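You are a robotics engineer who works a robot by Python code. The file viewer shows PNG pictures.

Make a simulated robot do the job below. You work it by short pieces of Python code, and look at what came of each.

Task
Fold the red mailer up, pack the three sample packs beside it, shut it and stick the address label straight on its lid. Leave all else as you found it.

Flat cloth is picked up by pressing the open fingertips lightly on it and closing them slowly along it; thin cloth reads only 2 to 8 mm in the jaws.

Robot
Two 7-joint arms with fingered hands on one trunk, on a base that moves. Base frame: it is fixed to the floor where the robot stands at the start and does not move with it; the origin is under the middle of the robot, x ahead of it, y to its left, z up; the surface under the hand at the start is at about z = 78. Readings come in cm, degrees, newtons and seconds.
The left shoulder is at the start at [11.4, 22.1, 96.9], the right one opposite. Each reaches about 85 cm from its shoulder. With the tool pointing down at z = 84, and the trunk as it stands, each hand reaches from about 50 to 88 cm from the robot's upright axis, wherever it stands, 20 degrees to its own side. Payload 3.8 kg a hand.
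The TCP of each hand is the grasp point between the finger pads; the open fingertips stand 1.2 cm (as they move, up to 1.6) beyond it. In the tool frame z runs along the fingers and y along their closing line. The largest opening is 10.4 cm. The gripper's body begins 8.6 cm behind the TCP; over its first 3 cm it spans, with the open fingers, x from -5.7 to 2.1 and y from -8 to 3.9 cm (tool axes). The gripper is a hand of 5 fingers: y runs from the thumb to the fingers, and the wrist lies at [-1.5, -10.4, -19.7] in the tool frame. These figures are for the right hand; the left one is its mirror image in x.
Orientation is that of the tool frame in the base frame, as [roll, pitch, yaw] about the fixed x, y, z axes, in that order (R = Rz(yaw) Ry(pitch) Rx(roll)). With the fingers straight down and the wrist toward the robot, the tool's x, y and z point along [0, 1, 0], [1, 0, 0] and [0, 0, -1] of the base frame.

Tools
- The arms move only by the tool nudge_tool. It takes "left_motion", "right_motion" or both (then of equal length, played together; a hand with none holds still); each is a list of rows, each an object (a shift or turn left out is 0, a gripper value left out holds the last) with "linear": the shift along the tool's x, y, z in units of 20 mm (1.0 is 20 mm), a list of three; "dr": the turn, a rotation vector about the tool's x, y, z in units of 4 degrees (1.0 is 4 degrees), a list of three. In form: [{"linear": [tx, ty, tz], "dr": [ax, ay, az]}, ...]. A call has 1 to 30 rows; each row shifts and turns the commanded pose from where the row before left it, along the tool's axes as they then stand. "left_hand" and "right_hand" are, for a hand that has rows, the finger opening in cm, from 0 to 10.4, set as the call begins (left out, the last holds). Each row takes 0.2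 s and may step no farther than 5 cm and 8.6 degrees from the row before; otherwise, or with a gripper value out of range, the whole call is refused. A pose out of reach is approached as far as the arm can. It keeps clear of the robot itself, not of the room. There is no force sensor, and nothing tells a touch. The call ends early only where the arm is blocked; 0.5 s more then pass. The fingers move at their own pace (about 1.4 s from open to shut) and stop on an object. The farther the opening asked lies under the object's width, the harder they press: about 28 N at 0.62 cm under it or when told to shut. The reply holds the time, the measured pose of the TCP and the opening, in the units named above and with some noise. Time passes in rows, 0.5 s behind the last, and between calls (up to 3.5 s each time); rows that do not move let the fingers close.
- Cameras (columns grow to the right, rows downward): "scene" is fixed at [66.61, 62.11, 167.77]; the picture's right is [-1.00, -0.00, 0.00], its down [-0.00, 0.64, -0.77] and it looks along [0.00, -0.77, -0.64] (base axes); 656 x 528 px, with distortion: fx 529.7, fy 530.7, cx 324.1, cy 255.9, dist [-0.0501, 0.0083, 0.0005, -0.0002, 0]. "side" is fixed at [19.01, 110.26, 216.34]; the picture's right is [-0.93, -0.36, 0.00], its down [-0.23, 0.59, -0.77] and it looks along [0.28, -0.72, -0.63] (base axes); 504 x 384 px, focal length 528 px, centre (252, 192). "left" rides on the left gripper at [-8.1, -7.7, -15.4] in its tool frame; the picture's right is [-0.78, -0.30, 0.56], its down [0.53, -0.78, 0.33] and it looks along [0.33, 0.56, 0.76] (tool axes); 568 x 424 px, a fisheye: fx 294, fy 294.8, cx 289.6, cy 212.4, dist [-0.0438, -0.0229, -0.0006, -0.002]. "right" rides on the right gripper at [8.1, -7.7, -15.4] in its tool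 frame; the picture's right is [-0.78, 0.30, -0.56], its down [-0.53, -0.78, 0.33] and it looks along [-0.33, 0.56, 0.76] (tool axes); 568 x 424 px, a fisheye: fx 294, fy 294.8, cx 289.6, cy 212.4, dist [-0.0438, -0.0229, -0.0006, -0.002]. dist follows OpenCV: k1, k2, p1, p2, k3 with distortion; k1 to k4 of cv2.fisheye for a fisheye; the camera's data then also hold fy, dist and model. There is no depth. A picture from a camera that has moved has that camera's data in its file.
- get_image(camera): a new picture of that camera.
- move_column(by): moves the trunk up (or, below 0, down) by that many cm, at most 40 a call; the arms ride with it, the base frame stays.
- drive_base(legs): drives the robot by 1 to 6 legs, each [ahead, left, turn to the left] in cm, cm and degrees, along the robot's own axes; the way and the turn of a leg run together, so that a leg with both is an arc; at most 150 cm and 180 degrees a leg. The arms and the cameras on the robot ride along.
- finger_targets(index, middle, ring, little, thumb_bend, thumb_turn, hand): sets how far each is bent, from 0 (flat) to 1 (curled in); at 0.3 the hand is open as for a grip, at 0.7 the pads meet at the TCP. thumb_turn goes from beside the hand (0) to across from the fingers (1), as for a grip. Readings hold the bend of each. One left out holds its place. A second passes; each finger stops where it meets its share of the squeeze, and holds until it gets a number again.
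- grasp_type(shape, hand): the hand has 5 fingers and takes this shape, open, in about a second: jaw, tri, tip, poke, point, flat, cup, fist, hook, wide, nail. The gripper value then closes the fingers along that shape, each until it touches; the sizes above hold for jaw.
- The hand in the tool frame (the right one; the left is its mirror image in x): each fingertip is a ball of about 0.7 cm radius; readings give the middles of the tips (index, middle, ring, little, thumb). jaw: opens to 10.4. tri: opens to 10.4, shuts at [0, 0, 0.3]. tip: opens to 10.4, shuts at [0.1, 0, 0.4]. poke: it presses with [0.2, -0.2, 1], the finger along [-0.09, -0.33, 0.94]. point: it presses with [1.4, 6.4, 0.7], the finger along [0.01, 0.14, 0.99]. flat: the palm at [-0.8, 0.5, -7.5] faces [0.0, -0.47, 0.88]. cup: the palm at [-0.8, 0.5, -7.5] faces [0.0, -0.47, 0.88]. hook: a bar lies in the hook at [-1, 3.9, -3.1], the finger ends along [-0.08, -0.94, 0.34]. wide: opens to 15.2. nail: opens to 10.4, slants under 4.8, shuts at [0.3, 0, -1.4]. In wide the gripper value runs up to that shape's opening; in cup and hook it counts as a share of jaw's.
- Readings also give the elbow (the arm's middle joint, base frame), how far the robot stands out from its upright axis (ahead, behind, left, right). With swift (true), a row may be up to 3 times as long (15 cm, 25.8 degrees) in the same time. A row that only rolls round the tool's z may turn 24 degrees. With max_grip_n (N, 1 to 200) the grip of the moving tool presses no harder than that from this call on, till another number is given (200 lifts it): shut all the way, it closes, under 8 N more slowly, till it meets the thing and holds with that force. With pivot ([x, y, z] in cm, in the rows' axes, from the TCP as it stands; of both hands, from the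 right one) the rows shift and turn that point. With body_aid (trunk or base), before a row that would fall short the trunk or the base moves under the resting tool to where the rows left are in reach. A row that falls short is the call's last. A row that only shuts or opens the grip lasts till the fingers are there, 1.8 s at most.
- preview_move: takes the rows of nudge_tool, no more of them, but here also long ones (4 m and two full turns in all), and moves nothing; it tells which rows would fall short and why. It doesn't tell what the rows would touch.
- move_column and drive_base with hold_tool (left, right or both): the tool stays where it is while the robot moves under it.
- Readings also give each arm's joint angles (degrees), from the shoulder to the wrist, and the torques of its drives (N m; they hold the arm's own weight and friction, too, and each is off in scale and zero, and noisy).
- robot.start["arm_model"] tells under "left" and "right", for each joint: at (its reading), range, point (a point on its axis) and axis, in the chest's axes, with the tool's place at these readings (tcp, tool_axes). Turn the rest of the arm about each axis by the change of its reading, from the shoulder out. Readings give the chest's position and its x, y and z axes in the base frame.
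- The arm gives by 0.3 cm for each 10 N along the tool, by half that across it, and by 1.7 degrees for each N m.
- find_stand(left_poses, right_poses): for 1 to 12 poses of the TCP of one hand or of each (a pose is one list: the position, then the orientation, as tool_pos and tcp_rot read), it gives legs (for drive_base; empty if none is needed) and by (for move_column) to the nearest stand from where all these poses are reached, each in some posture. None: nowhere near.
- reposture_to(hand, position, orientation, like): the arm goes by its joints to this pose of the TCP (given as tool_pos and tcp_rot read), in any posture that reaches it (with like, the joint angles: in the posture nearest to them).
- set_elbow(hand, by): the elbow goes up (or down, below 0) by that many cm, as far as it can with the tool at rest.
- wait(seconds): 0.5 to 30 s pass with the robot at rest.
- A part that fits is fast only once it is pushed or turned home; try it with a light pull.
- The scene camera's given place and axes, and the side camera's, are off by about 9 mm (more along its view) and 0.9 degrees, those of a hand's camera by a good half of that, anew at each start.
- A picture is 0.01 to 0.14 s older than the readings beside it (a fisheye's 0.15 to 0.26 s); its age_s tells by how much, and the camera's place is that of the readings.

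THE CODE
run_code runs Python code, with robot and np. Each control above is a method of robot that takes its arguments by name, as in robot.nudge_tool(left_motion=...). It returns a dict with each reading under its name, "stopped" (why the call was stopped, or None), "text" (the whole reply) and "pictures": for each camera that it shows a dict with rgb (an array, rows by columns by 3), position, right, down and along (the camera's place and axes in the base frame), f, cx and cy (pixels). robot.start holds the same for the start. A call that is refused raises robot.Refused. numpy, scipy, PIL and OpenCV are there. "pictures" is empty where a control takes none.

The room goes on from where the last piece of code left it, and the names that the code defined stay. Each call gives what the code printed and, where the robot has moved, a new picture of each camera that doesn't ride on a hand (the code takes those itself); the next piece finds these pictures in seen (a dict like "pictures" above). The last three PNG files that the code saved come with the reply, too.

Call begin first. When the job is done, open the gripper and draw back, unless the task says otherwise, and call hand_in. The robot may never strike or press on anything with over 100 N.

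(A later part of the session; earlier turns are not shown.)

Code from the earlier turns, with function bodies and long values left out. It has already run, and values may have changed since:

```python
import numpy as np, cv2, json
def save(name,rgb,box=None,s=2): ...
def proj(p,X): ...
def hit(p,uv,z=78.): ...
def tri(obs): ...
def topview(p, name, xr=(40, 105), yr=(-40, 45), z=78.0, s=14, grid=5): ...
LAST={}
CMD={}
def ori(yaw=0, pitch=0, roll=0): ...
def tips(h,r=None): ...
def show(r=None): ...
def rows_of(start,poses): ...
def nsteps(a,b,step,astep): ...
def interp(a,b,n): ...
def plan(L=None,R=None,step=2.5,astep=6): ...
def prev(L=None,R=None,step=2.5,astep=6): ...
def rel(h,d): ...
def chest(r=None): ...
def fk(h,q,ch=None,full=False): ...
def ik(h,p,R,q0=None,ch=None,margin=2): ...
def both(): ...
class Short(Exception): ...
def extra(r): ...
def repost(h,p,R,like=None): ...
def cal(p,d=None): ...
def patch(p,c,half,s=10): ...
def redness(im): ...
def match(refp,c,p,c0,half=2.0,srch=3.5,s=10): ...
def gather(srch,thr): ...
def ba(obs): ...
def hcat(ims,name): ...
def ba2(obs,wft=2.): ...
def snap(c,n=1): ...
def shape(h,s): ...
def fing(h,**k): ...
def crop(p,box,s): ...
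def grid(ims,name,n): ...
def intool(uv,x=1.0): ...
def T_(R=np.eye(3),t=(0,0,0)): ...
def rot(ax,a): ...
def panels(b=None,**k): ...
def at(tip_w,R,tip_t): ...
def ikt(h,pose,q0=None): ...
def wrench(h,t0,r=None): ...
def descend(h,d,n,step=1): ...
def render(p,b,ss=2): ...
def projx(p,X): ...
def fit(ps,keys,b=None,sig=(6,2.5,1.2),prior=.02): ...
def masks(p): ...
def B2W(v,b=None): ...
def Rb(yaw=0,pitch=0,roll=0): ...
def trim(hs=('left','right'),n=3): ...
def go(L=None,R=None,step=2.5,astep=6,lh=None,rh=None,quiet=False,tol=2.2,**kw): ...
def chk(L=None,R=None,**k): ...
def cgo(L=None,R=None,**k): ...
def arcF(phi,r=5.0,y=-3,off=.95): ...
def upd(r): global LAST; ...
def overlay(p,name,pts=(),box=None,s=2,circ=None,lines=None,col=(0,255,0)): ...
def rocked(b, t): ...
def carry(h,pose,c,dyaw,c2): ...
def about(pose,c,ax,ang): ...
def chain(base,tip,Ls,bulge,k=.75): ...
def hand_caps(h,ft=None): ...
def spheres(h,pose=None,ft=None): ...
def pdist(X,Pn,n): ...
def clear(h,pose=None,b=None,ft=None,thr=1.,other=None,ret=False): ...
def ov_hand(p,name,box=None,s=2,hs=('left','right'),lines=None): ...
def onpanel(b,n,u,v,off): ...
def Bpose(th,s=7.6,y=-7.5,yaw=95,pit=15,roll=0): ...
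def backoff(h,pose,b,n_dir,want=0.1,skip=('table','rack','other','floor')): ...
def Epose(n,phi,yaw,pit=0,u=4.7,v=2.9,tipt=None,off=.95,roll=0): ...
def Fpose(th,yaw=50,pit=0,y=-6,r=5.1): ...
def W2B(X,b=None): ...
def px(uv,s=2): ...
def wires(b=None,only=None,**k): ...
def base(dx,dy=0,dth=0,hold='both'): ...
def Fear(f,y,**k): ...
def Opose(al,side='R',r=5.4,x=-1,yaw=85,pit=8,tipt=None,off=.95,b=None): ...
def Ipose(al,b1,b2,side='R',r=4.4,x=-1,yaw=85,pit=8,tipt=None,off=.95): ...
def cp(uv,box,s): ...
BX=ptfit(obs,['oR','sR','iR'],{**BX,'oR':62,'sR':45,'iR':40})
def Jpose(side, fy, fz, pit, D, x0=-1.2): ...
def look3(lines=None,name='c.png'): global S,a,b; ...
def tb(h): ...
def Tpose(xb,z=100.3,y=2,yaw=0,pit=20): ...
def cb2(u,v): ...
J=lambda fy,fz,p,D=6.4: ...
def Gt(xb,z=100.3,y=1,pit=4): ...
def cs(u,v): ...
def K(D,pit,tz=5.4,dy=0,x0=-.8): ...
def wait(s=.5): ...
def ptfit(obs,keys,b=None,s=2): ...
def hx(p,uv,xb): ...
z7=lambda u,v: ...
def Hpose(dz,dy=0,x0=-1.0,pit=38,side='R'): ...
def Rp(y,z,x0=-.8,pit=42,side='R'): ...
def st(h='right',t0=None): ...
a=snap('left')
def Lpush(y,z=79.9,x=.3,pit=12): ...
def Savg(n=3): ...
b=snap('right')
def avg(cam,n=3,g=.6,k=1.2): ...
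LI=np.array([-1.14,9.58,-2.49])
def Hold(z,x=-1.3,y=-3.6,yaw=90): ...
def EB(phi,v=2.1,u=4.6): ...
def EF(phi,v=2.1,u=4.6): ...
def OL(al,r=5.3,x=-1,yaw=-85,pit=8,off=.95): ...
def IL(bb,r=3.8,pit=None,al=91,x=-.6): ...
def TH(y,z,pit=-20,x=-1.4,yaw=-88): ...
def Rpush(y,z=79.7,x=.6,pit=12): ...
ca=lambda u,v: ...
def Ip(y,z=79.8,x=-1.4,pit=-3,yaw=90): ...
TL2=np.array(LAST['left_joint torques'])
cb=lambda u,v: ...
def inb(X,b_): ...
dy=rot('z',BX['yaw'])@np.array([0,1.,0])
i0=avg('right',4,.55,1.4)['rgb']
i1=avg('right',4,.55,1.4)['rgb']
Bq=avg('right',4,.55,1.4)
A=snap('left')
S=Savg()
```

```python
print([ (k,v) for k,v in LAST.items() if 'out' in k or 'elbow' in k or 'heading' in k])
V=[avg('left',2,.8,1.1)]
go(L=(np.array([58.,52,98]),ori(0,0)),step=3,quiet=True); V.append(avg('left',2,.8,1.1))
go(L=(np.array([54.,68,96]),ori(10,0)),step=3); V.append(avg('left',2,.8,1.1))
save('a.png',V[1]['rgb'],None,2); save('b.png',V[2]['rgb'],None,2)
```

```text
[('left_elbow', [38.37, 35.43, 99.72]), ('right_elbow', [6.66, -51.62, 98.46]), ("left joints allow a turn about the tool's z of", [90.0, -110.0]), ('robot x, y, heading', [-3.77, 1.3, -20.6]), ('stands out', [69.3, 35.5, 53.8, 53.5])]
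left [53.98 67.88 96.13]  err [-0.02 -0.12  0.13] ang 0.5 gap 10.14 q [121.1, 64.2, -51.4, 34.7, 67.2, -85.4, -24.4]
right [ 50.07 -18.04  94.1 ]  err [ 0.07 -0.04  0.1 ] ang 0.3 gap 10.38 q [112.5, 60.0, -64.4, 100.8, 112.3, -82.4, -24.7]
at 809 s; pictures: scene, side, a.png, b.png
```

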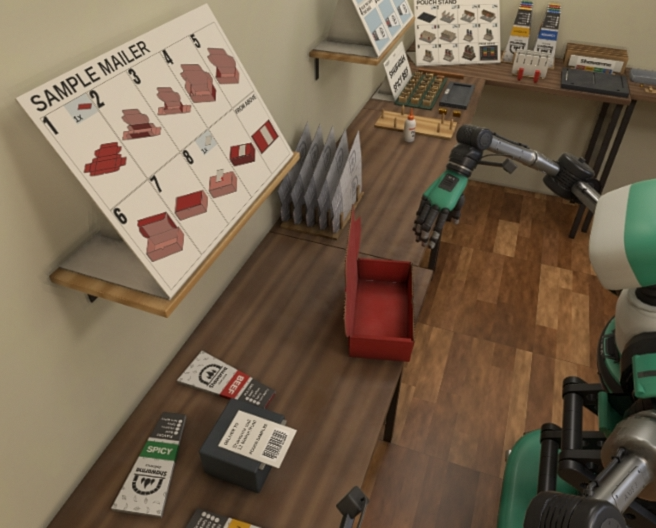

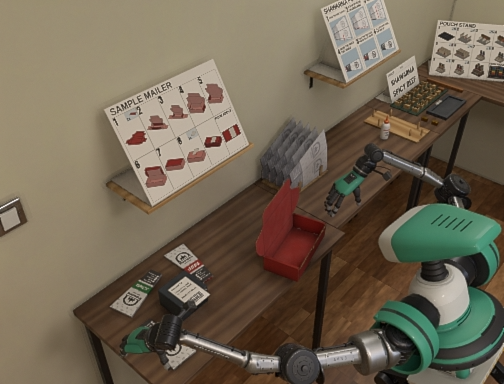

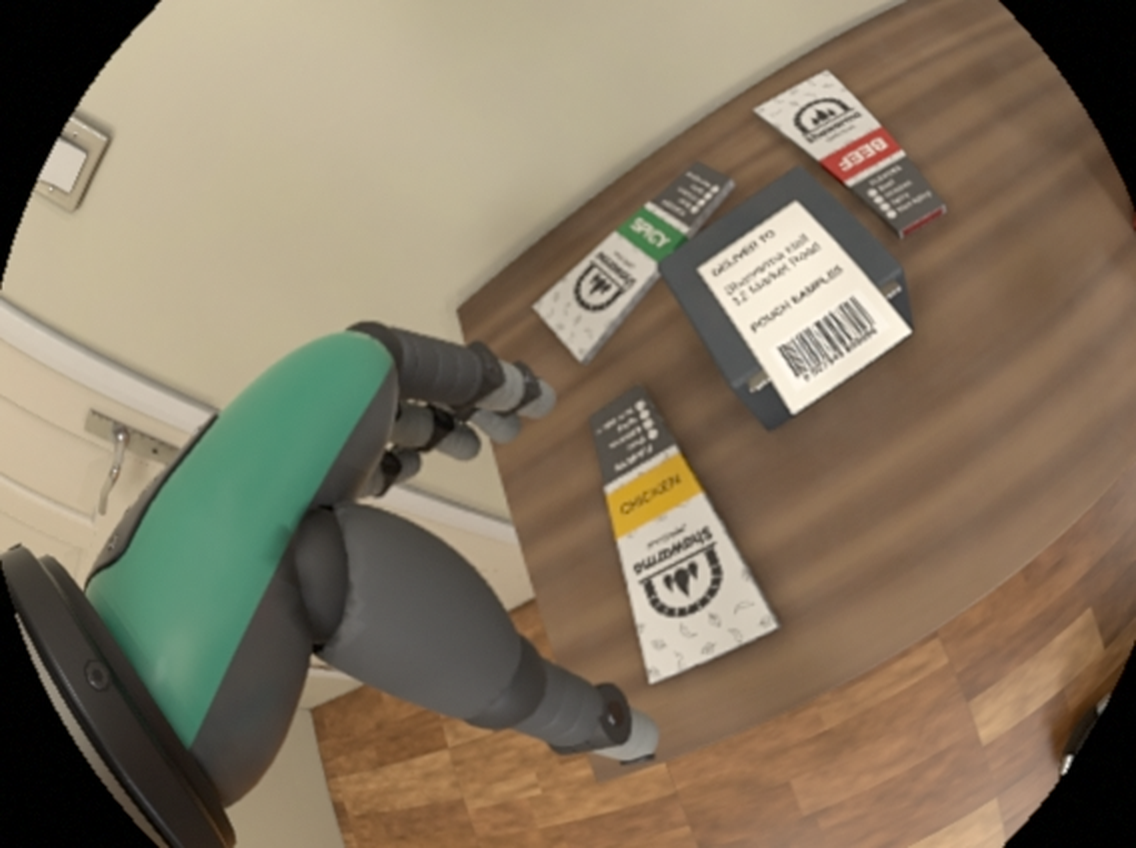

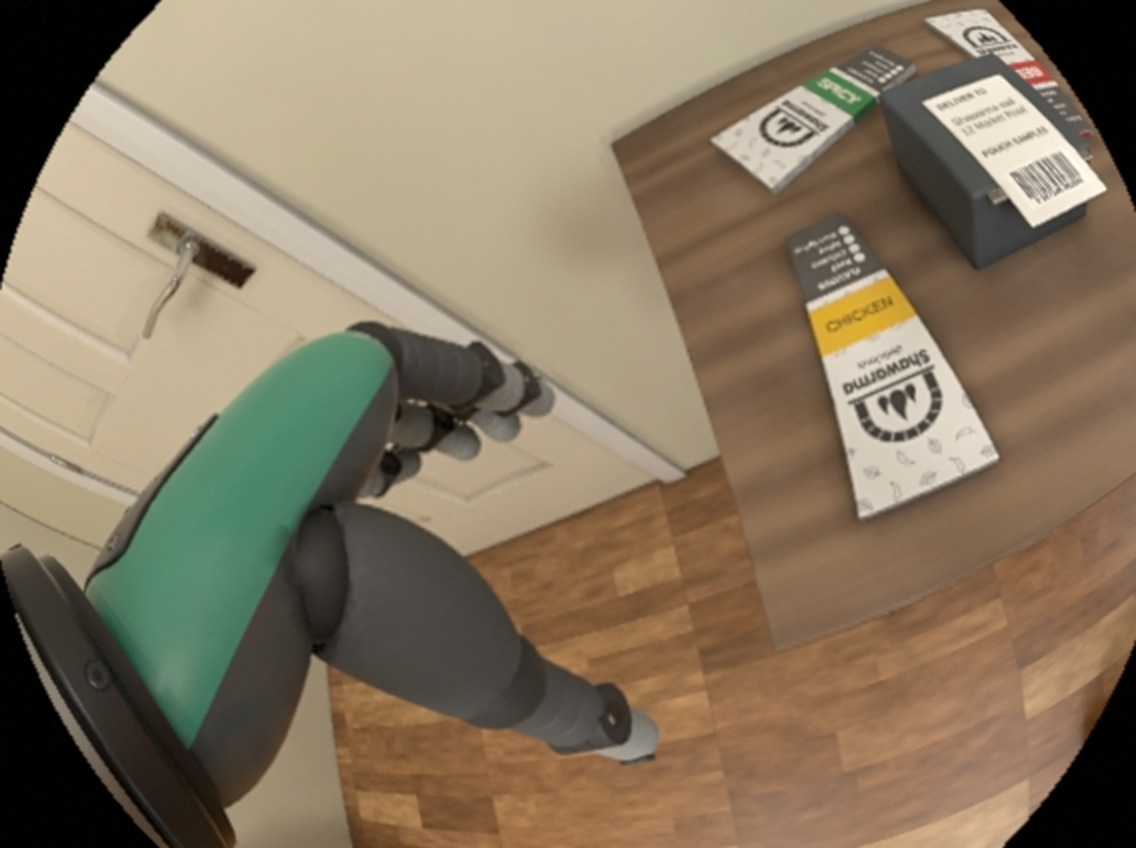

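```python
px=lambda u,v:(u/2-.5,v/2-.5)
def T(*o):
    r=tri([(p,uv) for p,uv in o]); return r
Sx=lambda x,y:tuple(proj(S,np.array([x,y,79.5])))
print('beef')
for v0,v1,s_ in [((592,234),(754,108),(93.2,31.9)),((671,183),(827,70),(92.6,23.1)),((743,357),(945,204),(72.9,26.7)),((689,385),(900,231),(73.3,31.6))]:
    print(T((V[0],px(*v0)),(V[1],px(*v1))),T((V[0],px(*v0)),(V[1],px(*v1)),(S,Sx(*s_))))
print('spicy')
for v1,v2,s_ in [((533,306),(711,140),(89.0,58.9)),((581,361),(773,190),(80.3,56.9)),((733,178),(914,65),(86.9,38.3)),((697,162),(877,46),(91.5,39.4))]:
    print(T((V[1],px(*v1)),(V[2],px(*v2))),T((V[1],px(*v1)),(V[2],px(*v2)),(S,Sx(*s_))))
print('chicken')
for v1,v2 in [((650,684),(859,518)),((778,626),(998,458)),((641,385),(839,213)),((588,416),(785,238))]:
    print(T((V[1],px(*v1)),(V[2],px(*v2))))
print('label')
for v0,v1,v2,s_ in [((520,588),(794,414),(1031,226),(65.6,41.8)),((621,530),(911,331),(1106,190),(65.6,33.5)),((561,381),(797,201),(1000,74),(78,33.6)),(None,(697,269),(923,101),(78,41.9))]:
    o=[(V[1],px(*v1)),(V[2],px(*v2))]+([(V[0],px(*v0))] if v0 else [])
    print(T(*o),T(*o,(S,Sx(*s_))))
print('disp',T((V[1],px(659,264)),(V[2],px(878,93))),T((V[1],px(797,169)),(V[2],px(993,55)),(V[0],px(577,339))),T((V[1],px(769,430)),(V[2],px(979,268))),T((V[1],px(731,385)),(V[2],px(966,196))))
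```

```text
beef
(array([91.46, 31.98, 80.35]), [0.7939825832735162, 0.8159760806375034]) (array([92.93, 31.9 , 79.35]), [2.2803898606974986, 1.590943942443112, 1.4972929354103097])
(array([91.14, 23.58, 79.97]), [0.7140677832510415, 0.7009426641747386]) (array([92.31, 23.24, 79.25]), [2.3672556400865155, 0.8830889946387918, 1.867811459932407])
(array([72.59, 26.92, 79.7 ]), [1.1243025673146356, 1.1129027936318163]) (array([72.71, 26.88, 79.64]), [1.6616345552419975, 0.6240841480735424, 0.7107332654341323])
(array([73.14, 31.17, 79.52]), [0.3374985010649756, 0.34733662046280034]) (array([73.45, 31.19, 79.06]), [0.560032886424508, 1.2837146143626885, 0.7237213912920838])
spicy
(array([90.37, 59.07, 77.8 ]), [0.2293627019322175, 0.24206525146023106]) (array([89.47, 58.82, 78.57]), [0.5447040915336911, 1.4011752295154145, 1.1128884321946944])
(array([81.34, 56.78, 77.82]), [0.49848209397302634, 0.5303109601415692]) (array([80.83, 56.65, 78.35]), [0.7796307954739781, 1.0971333118033277, 0.6267943493265818])
(array([89.2 , 37.51, 77.12]), [0.07208233373966379, 0.06999364425225207]) (array([87.61, 37.94, 78.44]), [1.1578677200115308, 1.7839336710755955, 1.2722697116143569])
(array([93.47, 38.98, 77.44]), [0.25844379972952397, 0.25259496031807516]) (array([92.11, 39.21, 78.51]), [0.48756338694428514, 1.685935057328162, 1.5533795966098303])
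chicken
(array([56.09, 60.48, 78.39]), [0.22831780743433616, 0.2690149262619728])
(array([55.96, 51.51, 78.09]), [0.1989115181461333, 0.2159856907102993])
(array([76.38, 53.26, 77.58]), [0.7092367325720822, 0.7485796531204362])
(array([76.2 , 57.86, 78.11]), [0.40309918170231646, 0.43641482614643773])
label
(array([63.73, 44.78, 85.55]), [2.682299623074463, 1.6682182932199163, 1.3001291079053234]) (array([63.76, 44.75, 85.59]), [2.4326178359819473, 1.6945114568846051, 1.6223778534725148, 0.9703618600774951])
(array([63.83, 37.19, 85.46]), [2.2149809575759933, 0.9794821250382542, 1.2801576071504523]) (array([63.81, 37.13, 85.56]), [1.4472866465171021, 1.4297563765337646, 1.5894609912084992, 1.2763345588702486])
(array([74.97, 37.29, 85.72]), [1.9727069083040834, 1.119802885992164, 1.0970568516008088]) (array([75.14, 37.23, 85.67]), [1.8186858620379642, 0.7496288487407018, 2.1529360419610173, 1.5696966619353696])
(array([75.64, 44.68, 85.14]), [0.27329709461837615, 0.2693360366619946]) (array([75.58, 44.66, 85.23]), [0.38512316063577684, 0.43769776594163584, 0.507053648847295])
disp (array([78.71, 46.62, 84.42]), [0.8090302893373409, 0.8102856356749254]) (array([77.83, 35.41, 85.04]), [1.3694185897348825, 0.8965458218741, 1.1409513561365545]) (array([67.26, 46.62, 78.1 ]), [0.013775710692126786, 0.01407290840559684]) (array([68.13, 46.75, 84.14]), [1.0738136306281867, 1.0849641394828797])
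at 809 s; pictures: none, as the robot has not moved
```

```python
go(L=[(np.array([52.,50,97]),ori(-30,0)),(np.array([50.,33,95]),ori(-90,0))],step=3)
A=avg('left',2,.7,1.2); Bq=avg('right',2,.7,1.2); S=Savg()
save('a.png',A['rgb'],None,2); save('b.png',Bq['rgb'],None,2); save('c.png',S['rgb'],(440,160,656,528),3)
print(LAST['stands out'])
```

```text
left [49.9  32.92 95.04]  err [-0.1  -0.08  0.04] ang 0.4 gap 10.14 q [107.2, 61.5, -51.6, 77.8, 118.0, -109.1, -59.9]
right [ 50.07 -18.04  94.11]  err [ 0.07 -0.04  0.11] ang 0.3 gap 10.38 q [113.4, 59.9, -63.9, 100.8, 112.6, -83.1, -24.3]
[60.8, 35.5, 53.3, 53.5]
at 813 s; pictures: scene, side, a.png, b.png, c.png
```

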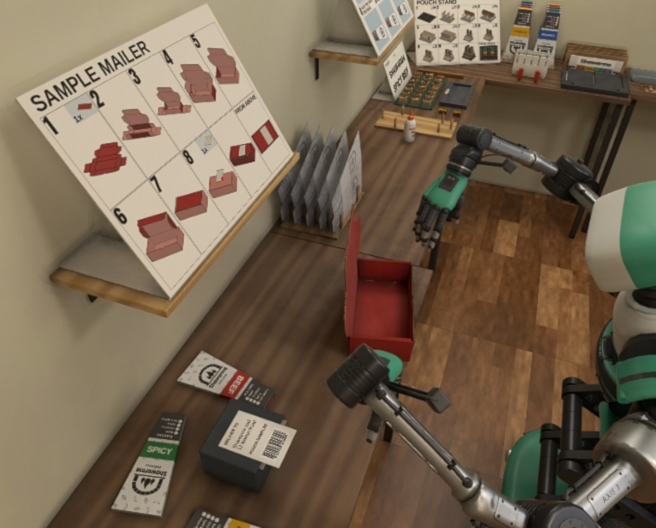

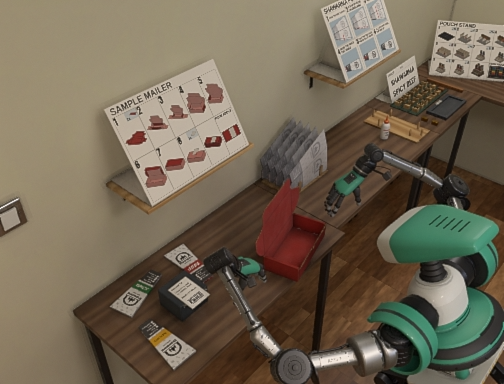

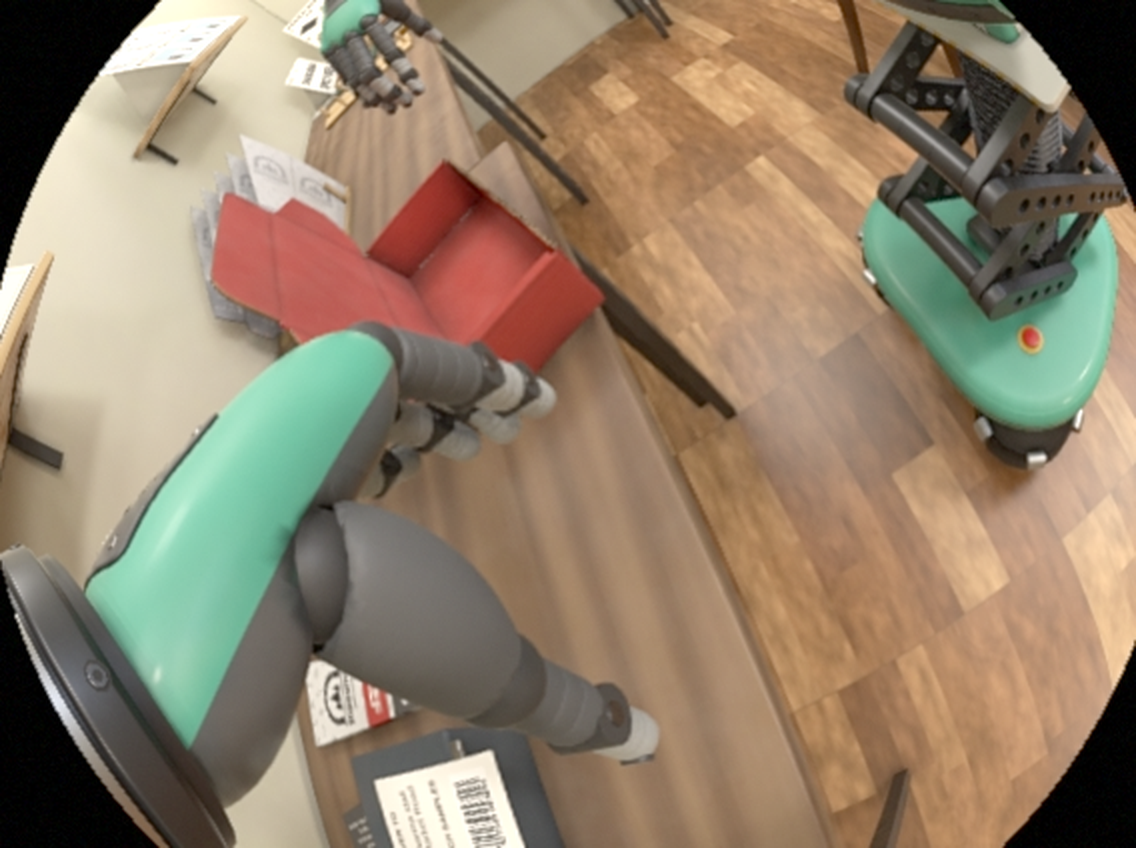

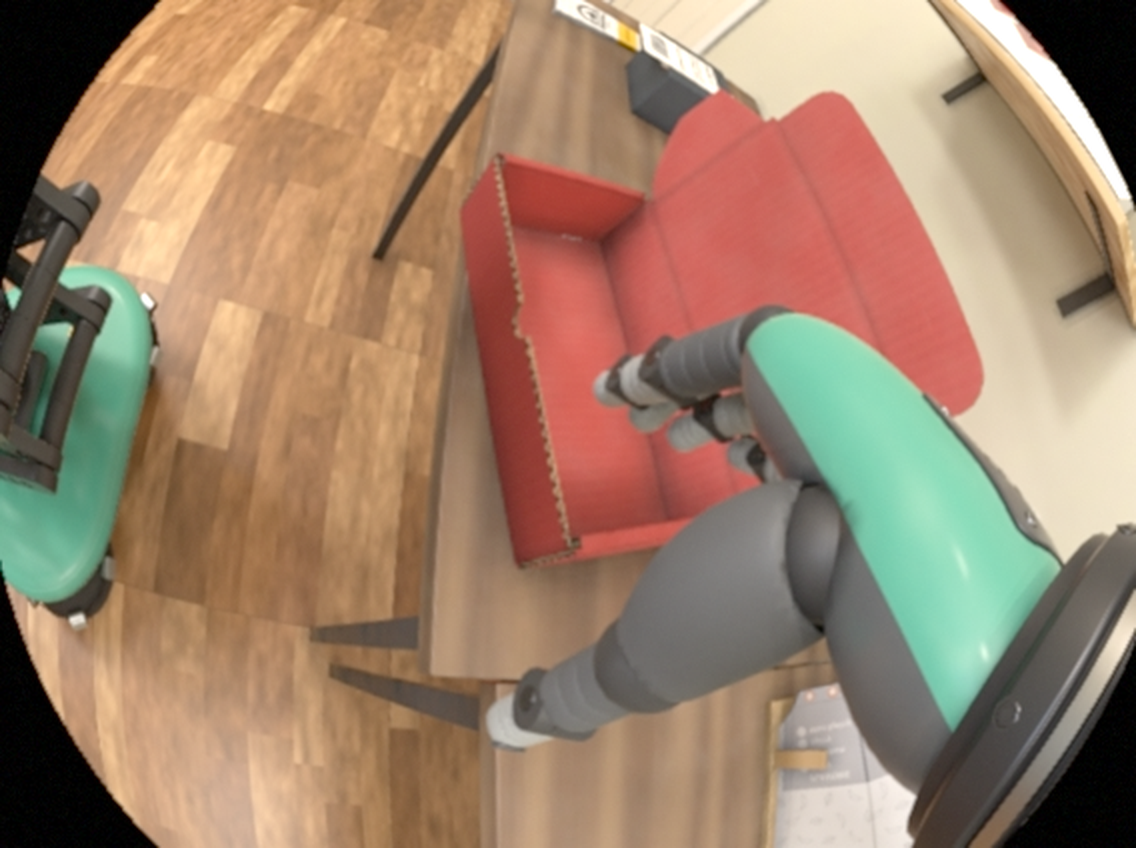

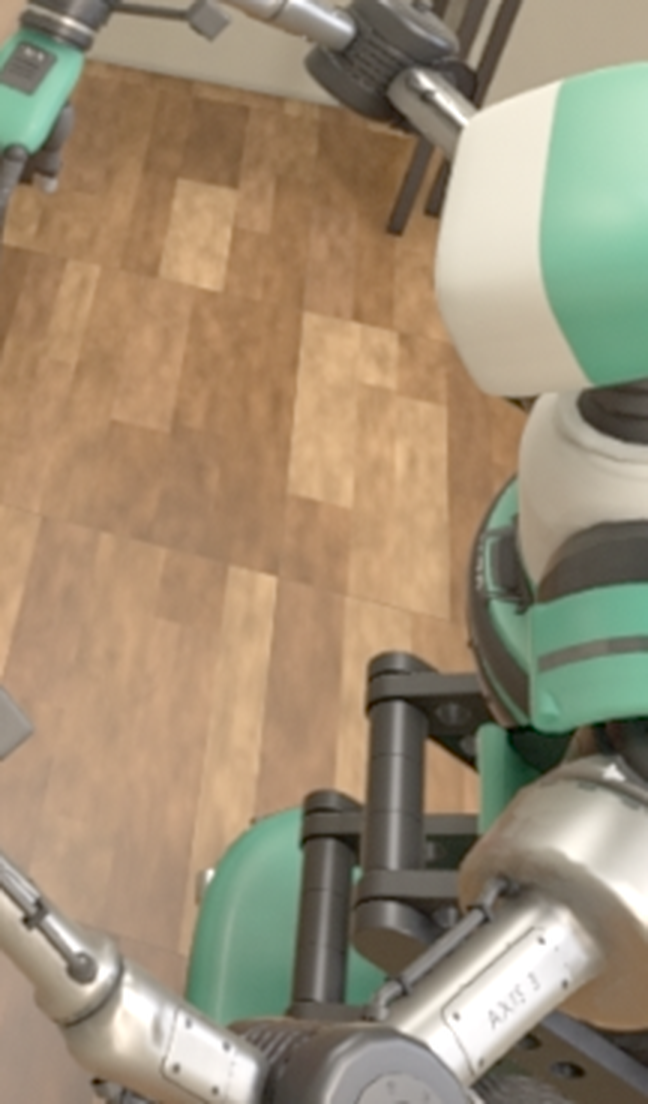

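```python
print(T((A,px(858,92)),(S,(571.7,382.7))),T((A,px(1000,205)),(S,(570.7,471.7)),(Bq,px(83,197))))
print('base front',hit(A,px(940,360),20),hit(Bq,px(140,420),20))
obs=[(A,(446,161),'oR',('v',1)),(A,(604,299),'oL',('v',3)),(A,(557,252),'oL',('v',2)),(A,(368,254),'oR',('v',2)),
(Bq,(499,156),'oL',('v',2)),(Bq,(462,208),'oL',('v',3)),(Bq,(520,567),'oR',('v',0)),(Bq,(572,556),'oR',('v',1)),(Bq,(535,380),'F',1),(Bq,(512,250),'F',1),
(Bq,(655,200),'B',('v',2)),(Bq,(680,290),'B',1),(Bq,(778,122),'lid',('v',2)),(Bq,(860,300),'lid',1),(Bq,(722,91),'wL',('v',5)),(Bq,(930,230),'tuck',3),(A,(293,199),'wR',('v',5))]
b1=ptfit(obs,['x','y','yaw','F','B','lid','tuck','wL','wR']); BX.update(b1)
overlay(A,'a.png',lines=wires(BX)); overlay(Bq,'b.png',lines=wires(BX))
```

```text
(array([ 11.98, -12.02,  62.21]), [0.14206889296357963, 0.146787567781649]) (array([11.61, 12.4 , 62.04]), [0.6876578024023146, 0.9677018812471871, 0.31481637520117783])
base front [17.32  4.59 20.  ] [19.03  5.74 20.  ]
{'x': 59.21, 'y': -2.09, 'yaw': 14.4, 'F': 87.54, 'B': 84.18, 'lid': 1.1, 'tuck': 1.74, 'wL': 1.76, 'wR': 13.24} [-0.2 -0.3  0.6  0.4 -0.   1.8 -1.3  0.3  0.  -0.  -1.3  1.4 -2.4  1.7  1.  -1.   0.2 -0.2 -1.   1.1 -0.8 -0.5 -0.6 -1.5  0.4 -0.5 -0.  -0.8 -0.6]
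at 813 s; pictures: a.png, b.png
```

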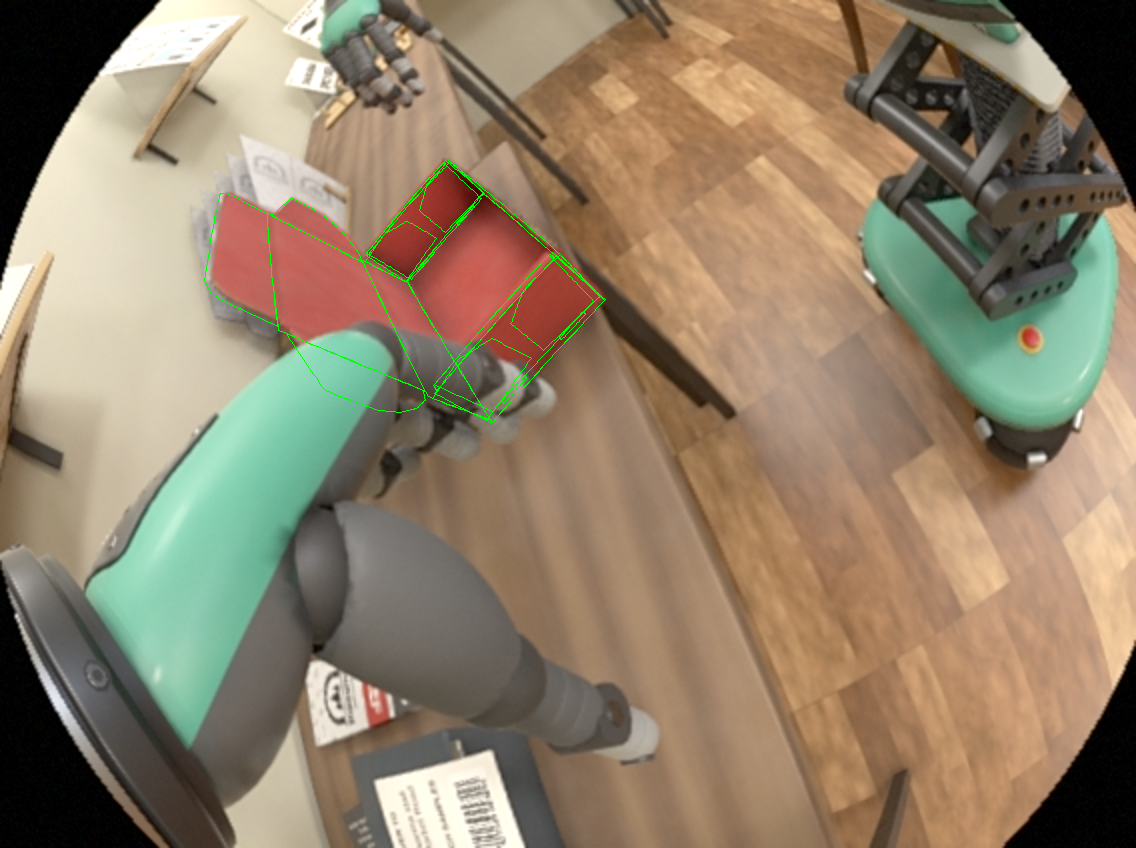

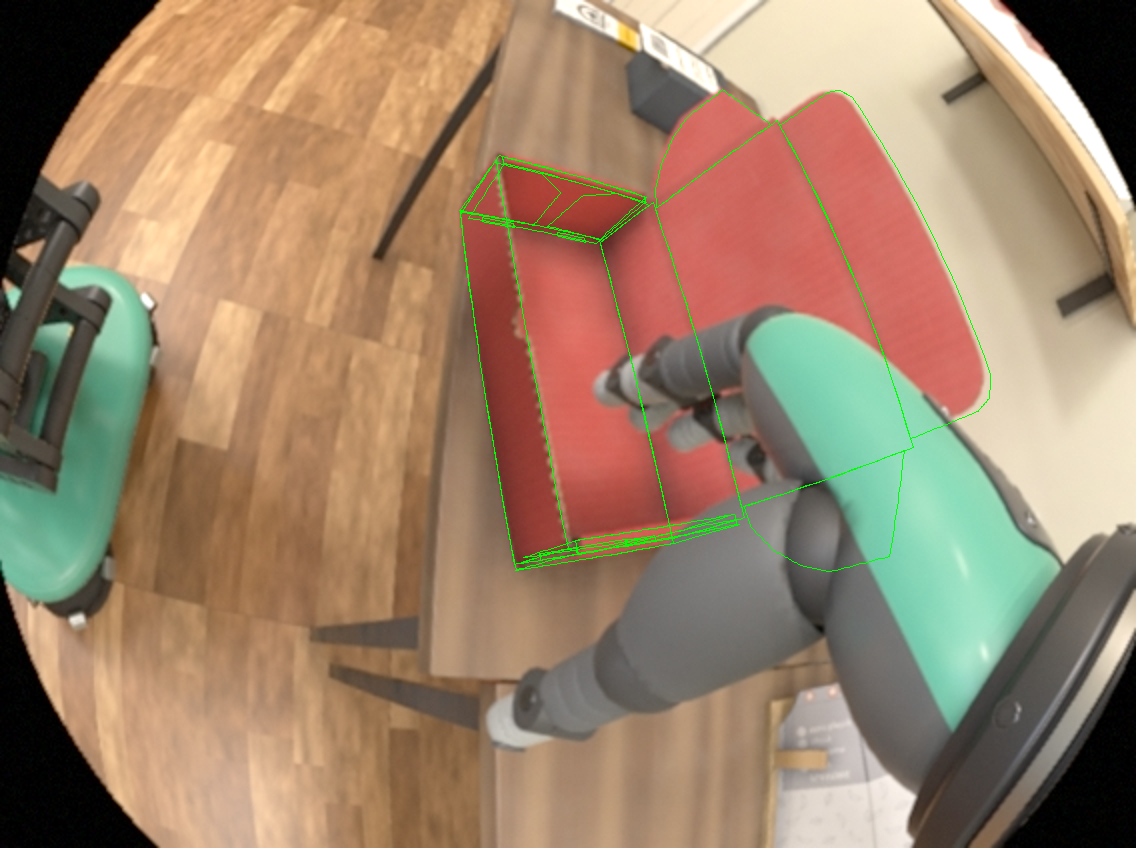

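```python
def WL(z,x=-1.0,y=12.55): return (B2W([x,y,z]),Rb(-90,0))
go(L=WL(90),lh=3.6,step=2.5,quiet=True)
print(clear('left',WL(82.3),BX,thr=1.0))
go(L=WL(82.3),step=1.2,quiet=True)
go(L=CMD['left'],lh=0,max_grip_n=14); wait(.5)
print(tb('left'))
c=np.array([BX['x'],BX['y'],0]); c2=np.array([60.,-2,0])
p0=CMD['left']
go(L=[carry('left',p0,c,-BX['yaw']*t,c+(c2-c)*t) for t in (.33,.66,1)],step=.8,astep=2.5)
BX.update(x=60,y=-2,yaw=0)
go(L=CMD['left'],lh=3.6,quiet=True); wait(.5)
go(L=WL(90),step=1.5,quiet=True)
look3(wires(BX))
```

```text
{}
left [55.13  9.67 82.49]  err [ 0.01 -0.15  0.19] ang 0.2 gap 0.47 q [98.1, 44.5, -63.3, 94.0, 99.2, -75.0, -29.2]
right [ 50.07 -18.05  94.09]  err [ 0.07 -0.05  0.09] ang 0.3 gap 10.38 q [113.3, 59.9, -63.9, 100.8, 112.6, -83.1, -24.3]
[[-1.56 11.7  82.11]
 [ 0.12 11.81 82.07]
 [ 1.65 11.95 82.54]
 [ 3.29 11.96 83.81]
 [-1.09 13.63 82.18]]
left [58.75 10.45 82.46]  err [-0.25 -0.1   0.16] ang 0.3 gap 0.32 q [101.1, 35.0, -63.8, 73.8, 105.7, -84.1, -52.3]
right [ 50.08 -18.04  94.08]  err [ 0.08 -0.04  0.08] ang 0.3 gap 10.38 q [113.2, 59.9, -64.0, 100.8, 112.5, -83.0, -24.4]
at 826 s; pictures: scene, side, a.png, b.png, c.png
```

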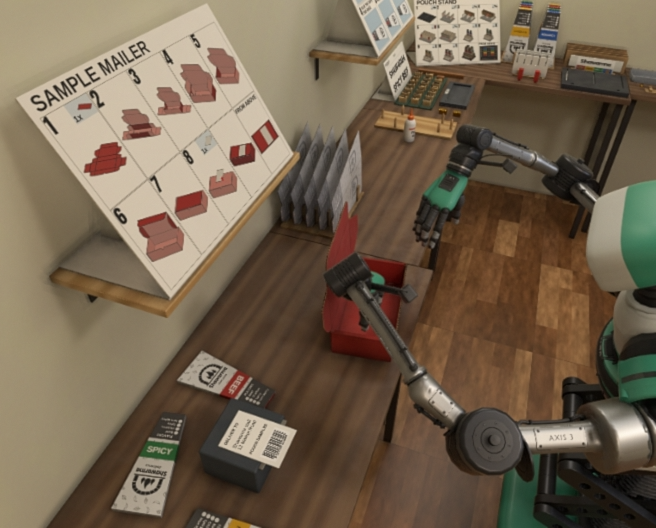

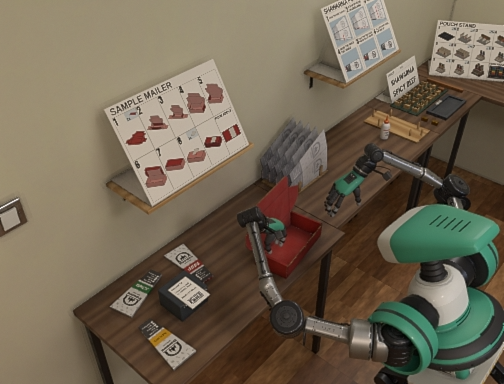

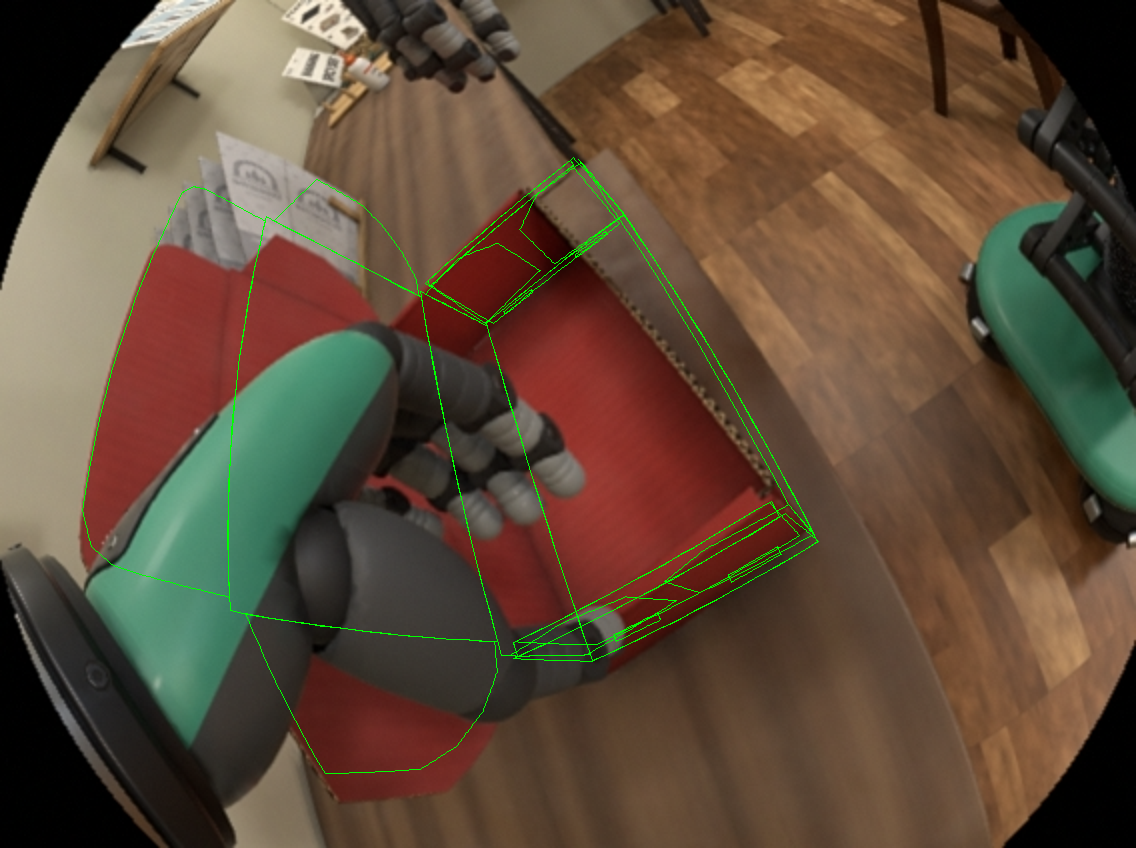

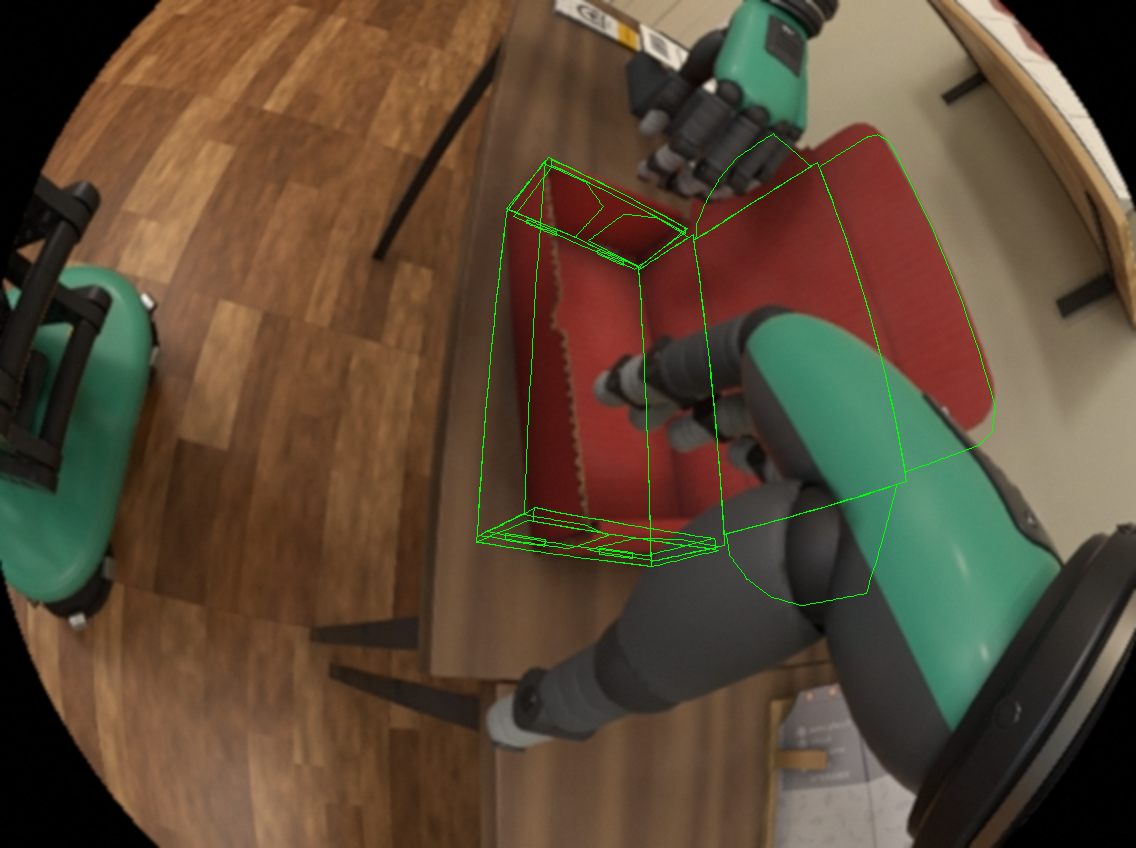

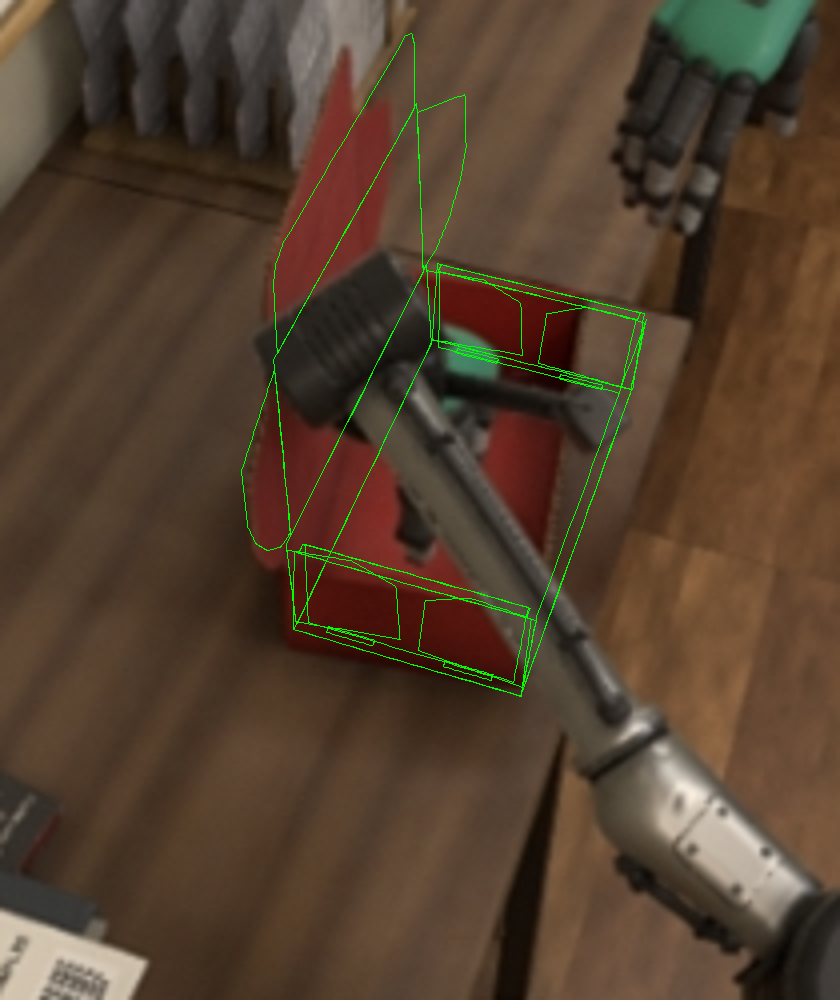

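```python
obs=[(a,(524,189),'oR',('v',1)),(a,(772,498),'F',('v',1)),(a,(660,340),'F',1),(a,(615,668),'oL',3),(a,(276,236),'wR',('v',5)),
(b,(546,166),'oL',('v',2)),(b,(507,216),'oL',('v',3)),(b,(529,540),'oR',('v',0)),(b,(588,530),'oR',('v',1)),(b,(570,380),'F',1),(b,(640,262),'floor',('v',2)),(b,(818,154),'lid',('v',2))]
b1=ptfit(obs,['x','y','yaw','F','lid'],{**BX,'yaw':9,'x':62}); BX.update(b1)
def WR(z,x=-1.0,y=-12.55): return (B2W([x,y,z]),Rb(90,0))
print(clear('right',WR(82.3),BX,thr=1.0))
go(L=(B2W([-2,22,92]),Rb(-90,0)),step=2.5,quiet=True)
go(R=WR(90),rh=3.6,step=2.5,quiet=True)
go(R=WR(82.3),step=1.2,quiet=True)
go(R=CMD['right'],rh=0,max_grip_n=14,quiet=True); wait(.5)
print(tb('right'))
c=B2W([0,9,0]); p0=CMD['right']
go(R=[carry('right',p0,c,-(BX['yaw']+1)*t,c) for t in (.33,.66,1)],step=.8,astep=2.5,quiet=True)
go(R=CMD['right'],rh=3.6,quiet=True); wait(.5)
go(R=rel('right',[0,0,8]),step=1.5,quiet=True)
BX.update(x=c[0],y=c[1]-9,yaw=0)
look3(wires(BX))
```

```text
{'x': 61.83, 'y': -1.43, 'yaw': 7.16, 'F': 87.69, 'lid': -1.39} [ 3.5  0.7  1.3  0.6  1.1  2.3  0.6 -0.2  3.  -1.7  1.2 -1.5 -0.   6.4  0.4  1.7 -0.3 -0.2 -2.7  0.   0.8]
{}
[[ -1.71 -11.95  81.78]
 [  0.16 -11.97  81.91]
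 [  1.69 -12.07  82.27]
 [  3.33 -12.26  83.36]
 [ -1.19 -13.94  81.9 ]]
at 839 s; pictures: scene, side, a.png, b.png, c.png
```

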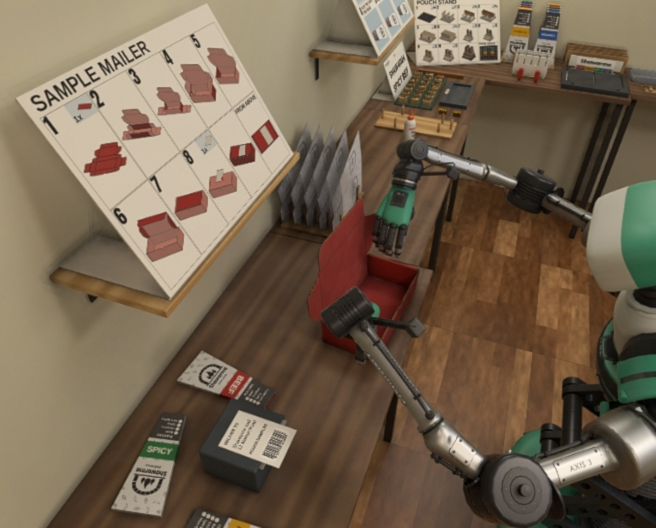

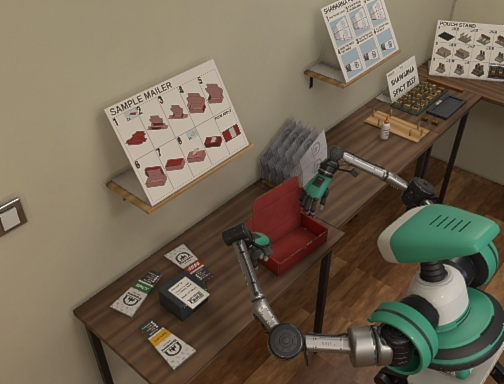

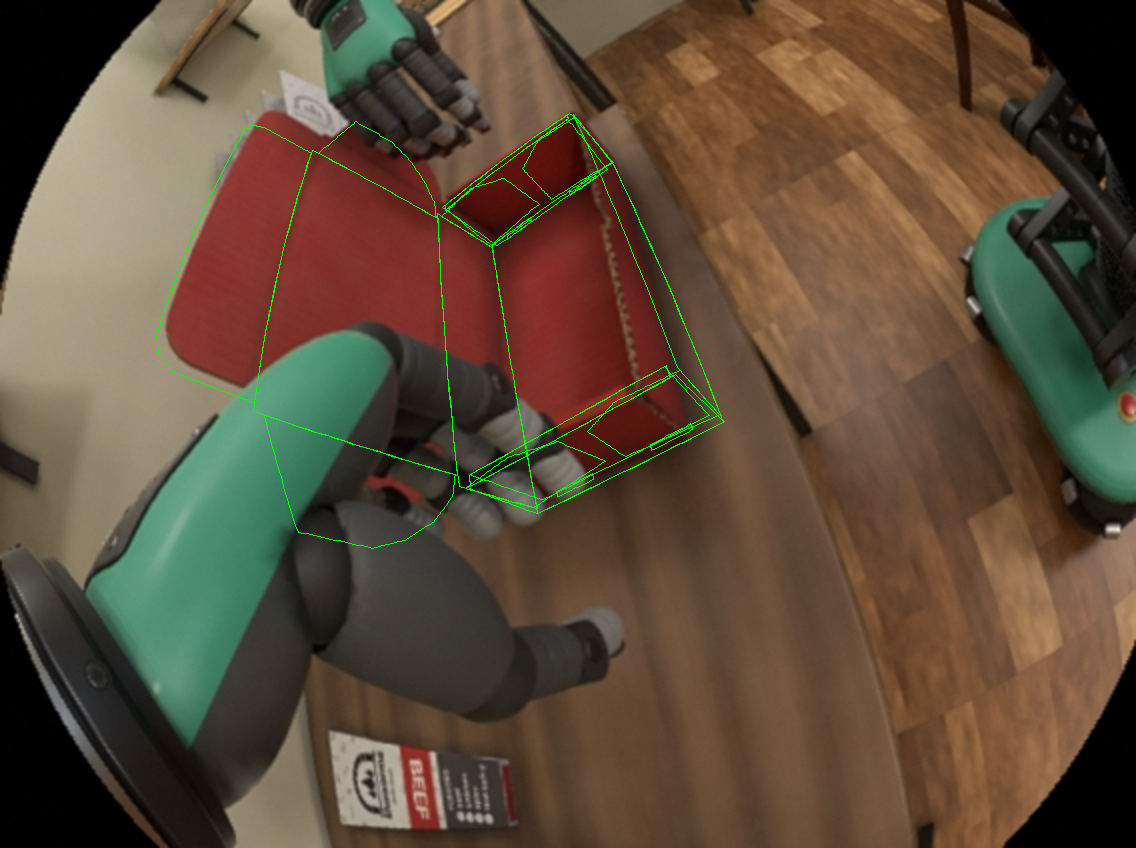

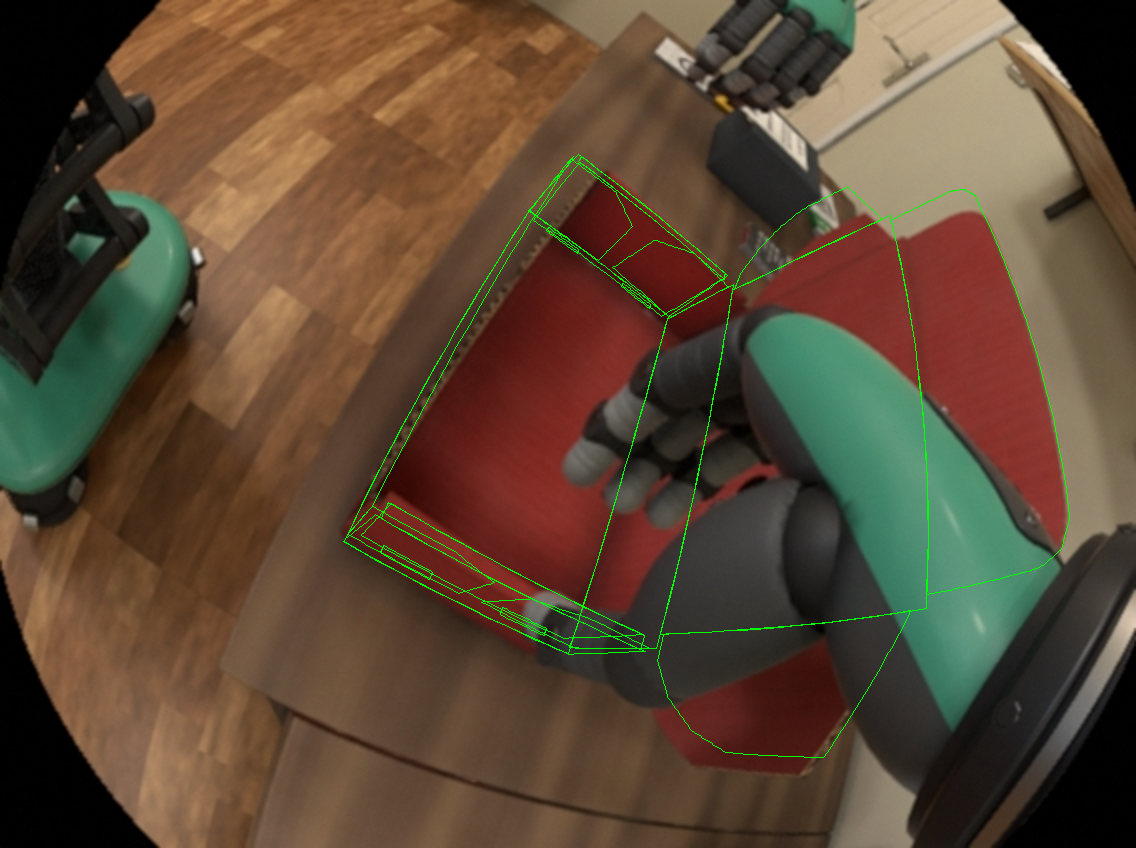

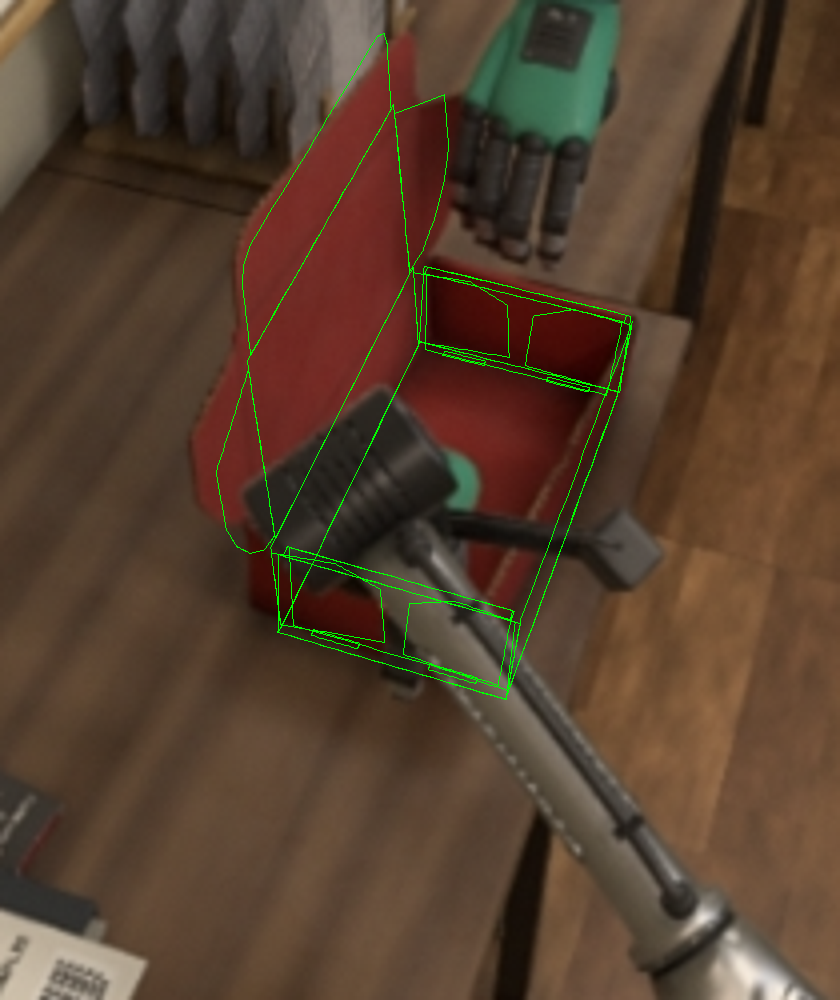

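```python
obs=[(a,(573,113),'oR',('v',1)),(a,(640,398),'oL',('v',2)),(a,(690,430),'oL',('v',3)),(a,(622,290),'F',1),(a,(492,238),'floor',('v',1)),(a,(318,143),'lid',('v',1)),
(b,(606,170),'oL',('v',2)),(b,(340,532),'oR',('v',0)),(b,(368,492),'oR',('v',1)),(b,(480,325),'F',1),(b,(670,335),'floor',('v',2)),(b,(898,238),'lid',('v',2)),(b,(864,214),'wL',('v',5)),(b,(805,776),'wR',('v',5))]
b1=ptfit(obs,['x','y','yaw','F','lid','wR'],{**BX,'yaw':-6,'x':61.5}); BX.update(b1); BX['wL']=0
for n in ('wL','wR','tuck','lid'):
    M=panels(BX)['M'+n]; print(n,W2B(M[:3,3]).round(2),(rot('z',-BX['yaw'])@M[:3,:3]).T.round(2).tolist())
```

```text
{'x': 61.36, 'y': -1.71, 'yaw': -4.82, 'F': 88.32, 'lid': -0.12, 'wR': 11.47} [ 0.9 -0.3  2.3 -0.3  4.   5.1 -0.6  1.6 -0.1  0.6 -2.1 -2.4 -0.7 -0.4 -1.1  1.1  4.1  0.4  6.4  0.7  3.3  0.7  0.5 -1.  -0.7  0.7]
wL [ 7.14 11.8  84.45] [[0.0, 1.0, 0.0], [-0.1, 0.0, -0.99], [-0.99, -0.0, 0.1]]
wR [  7.14 -11.8   84.45] [[-0.2, -0.98, 0.02], [0.1, 0.0, 0.99], [-0.97, 0.2, 0.1]]
tuck [ 8.44  0.   96.88] [[0.07, 0.0, 1.0], [0.0, 1.0, 0.0], [-1.0, -0.0, 0.07]]
lid [ 7.14  0.   84.45] [[0.1, 0.0, 0.99], [0.0, 1.0, 0.0], [-0.99, -0.0, 0.1]]
at 839 s; pictures: none, as the robot has not moved
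```

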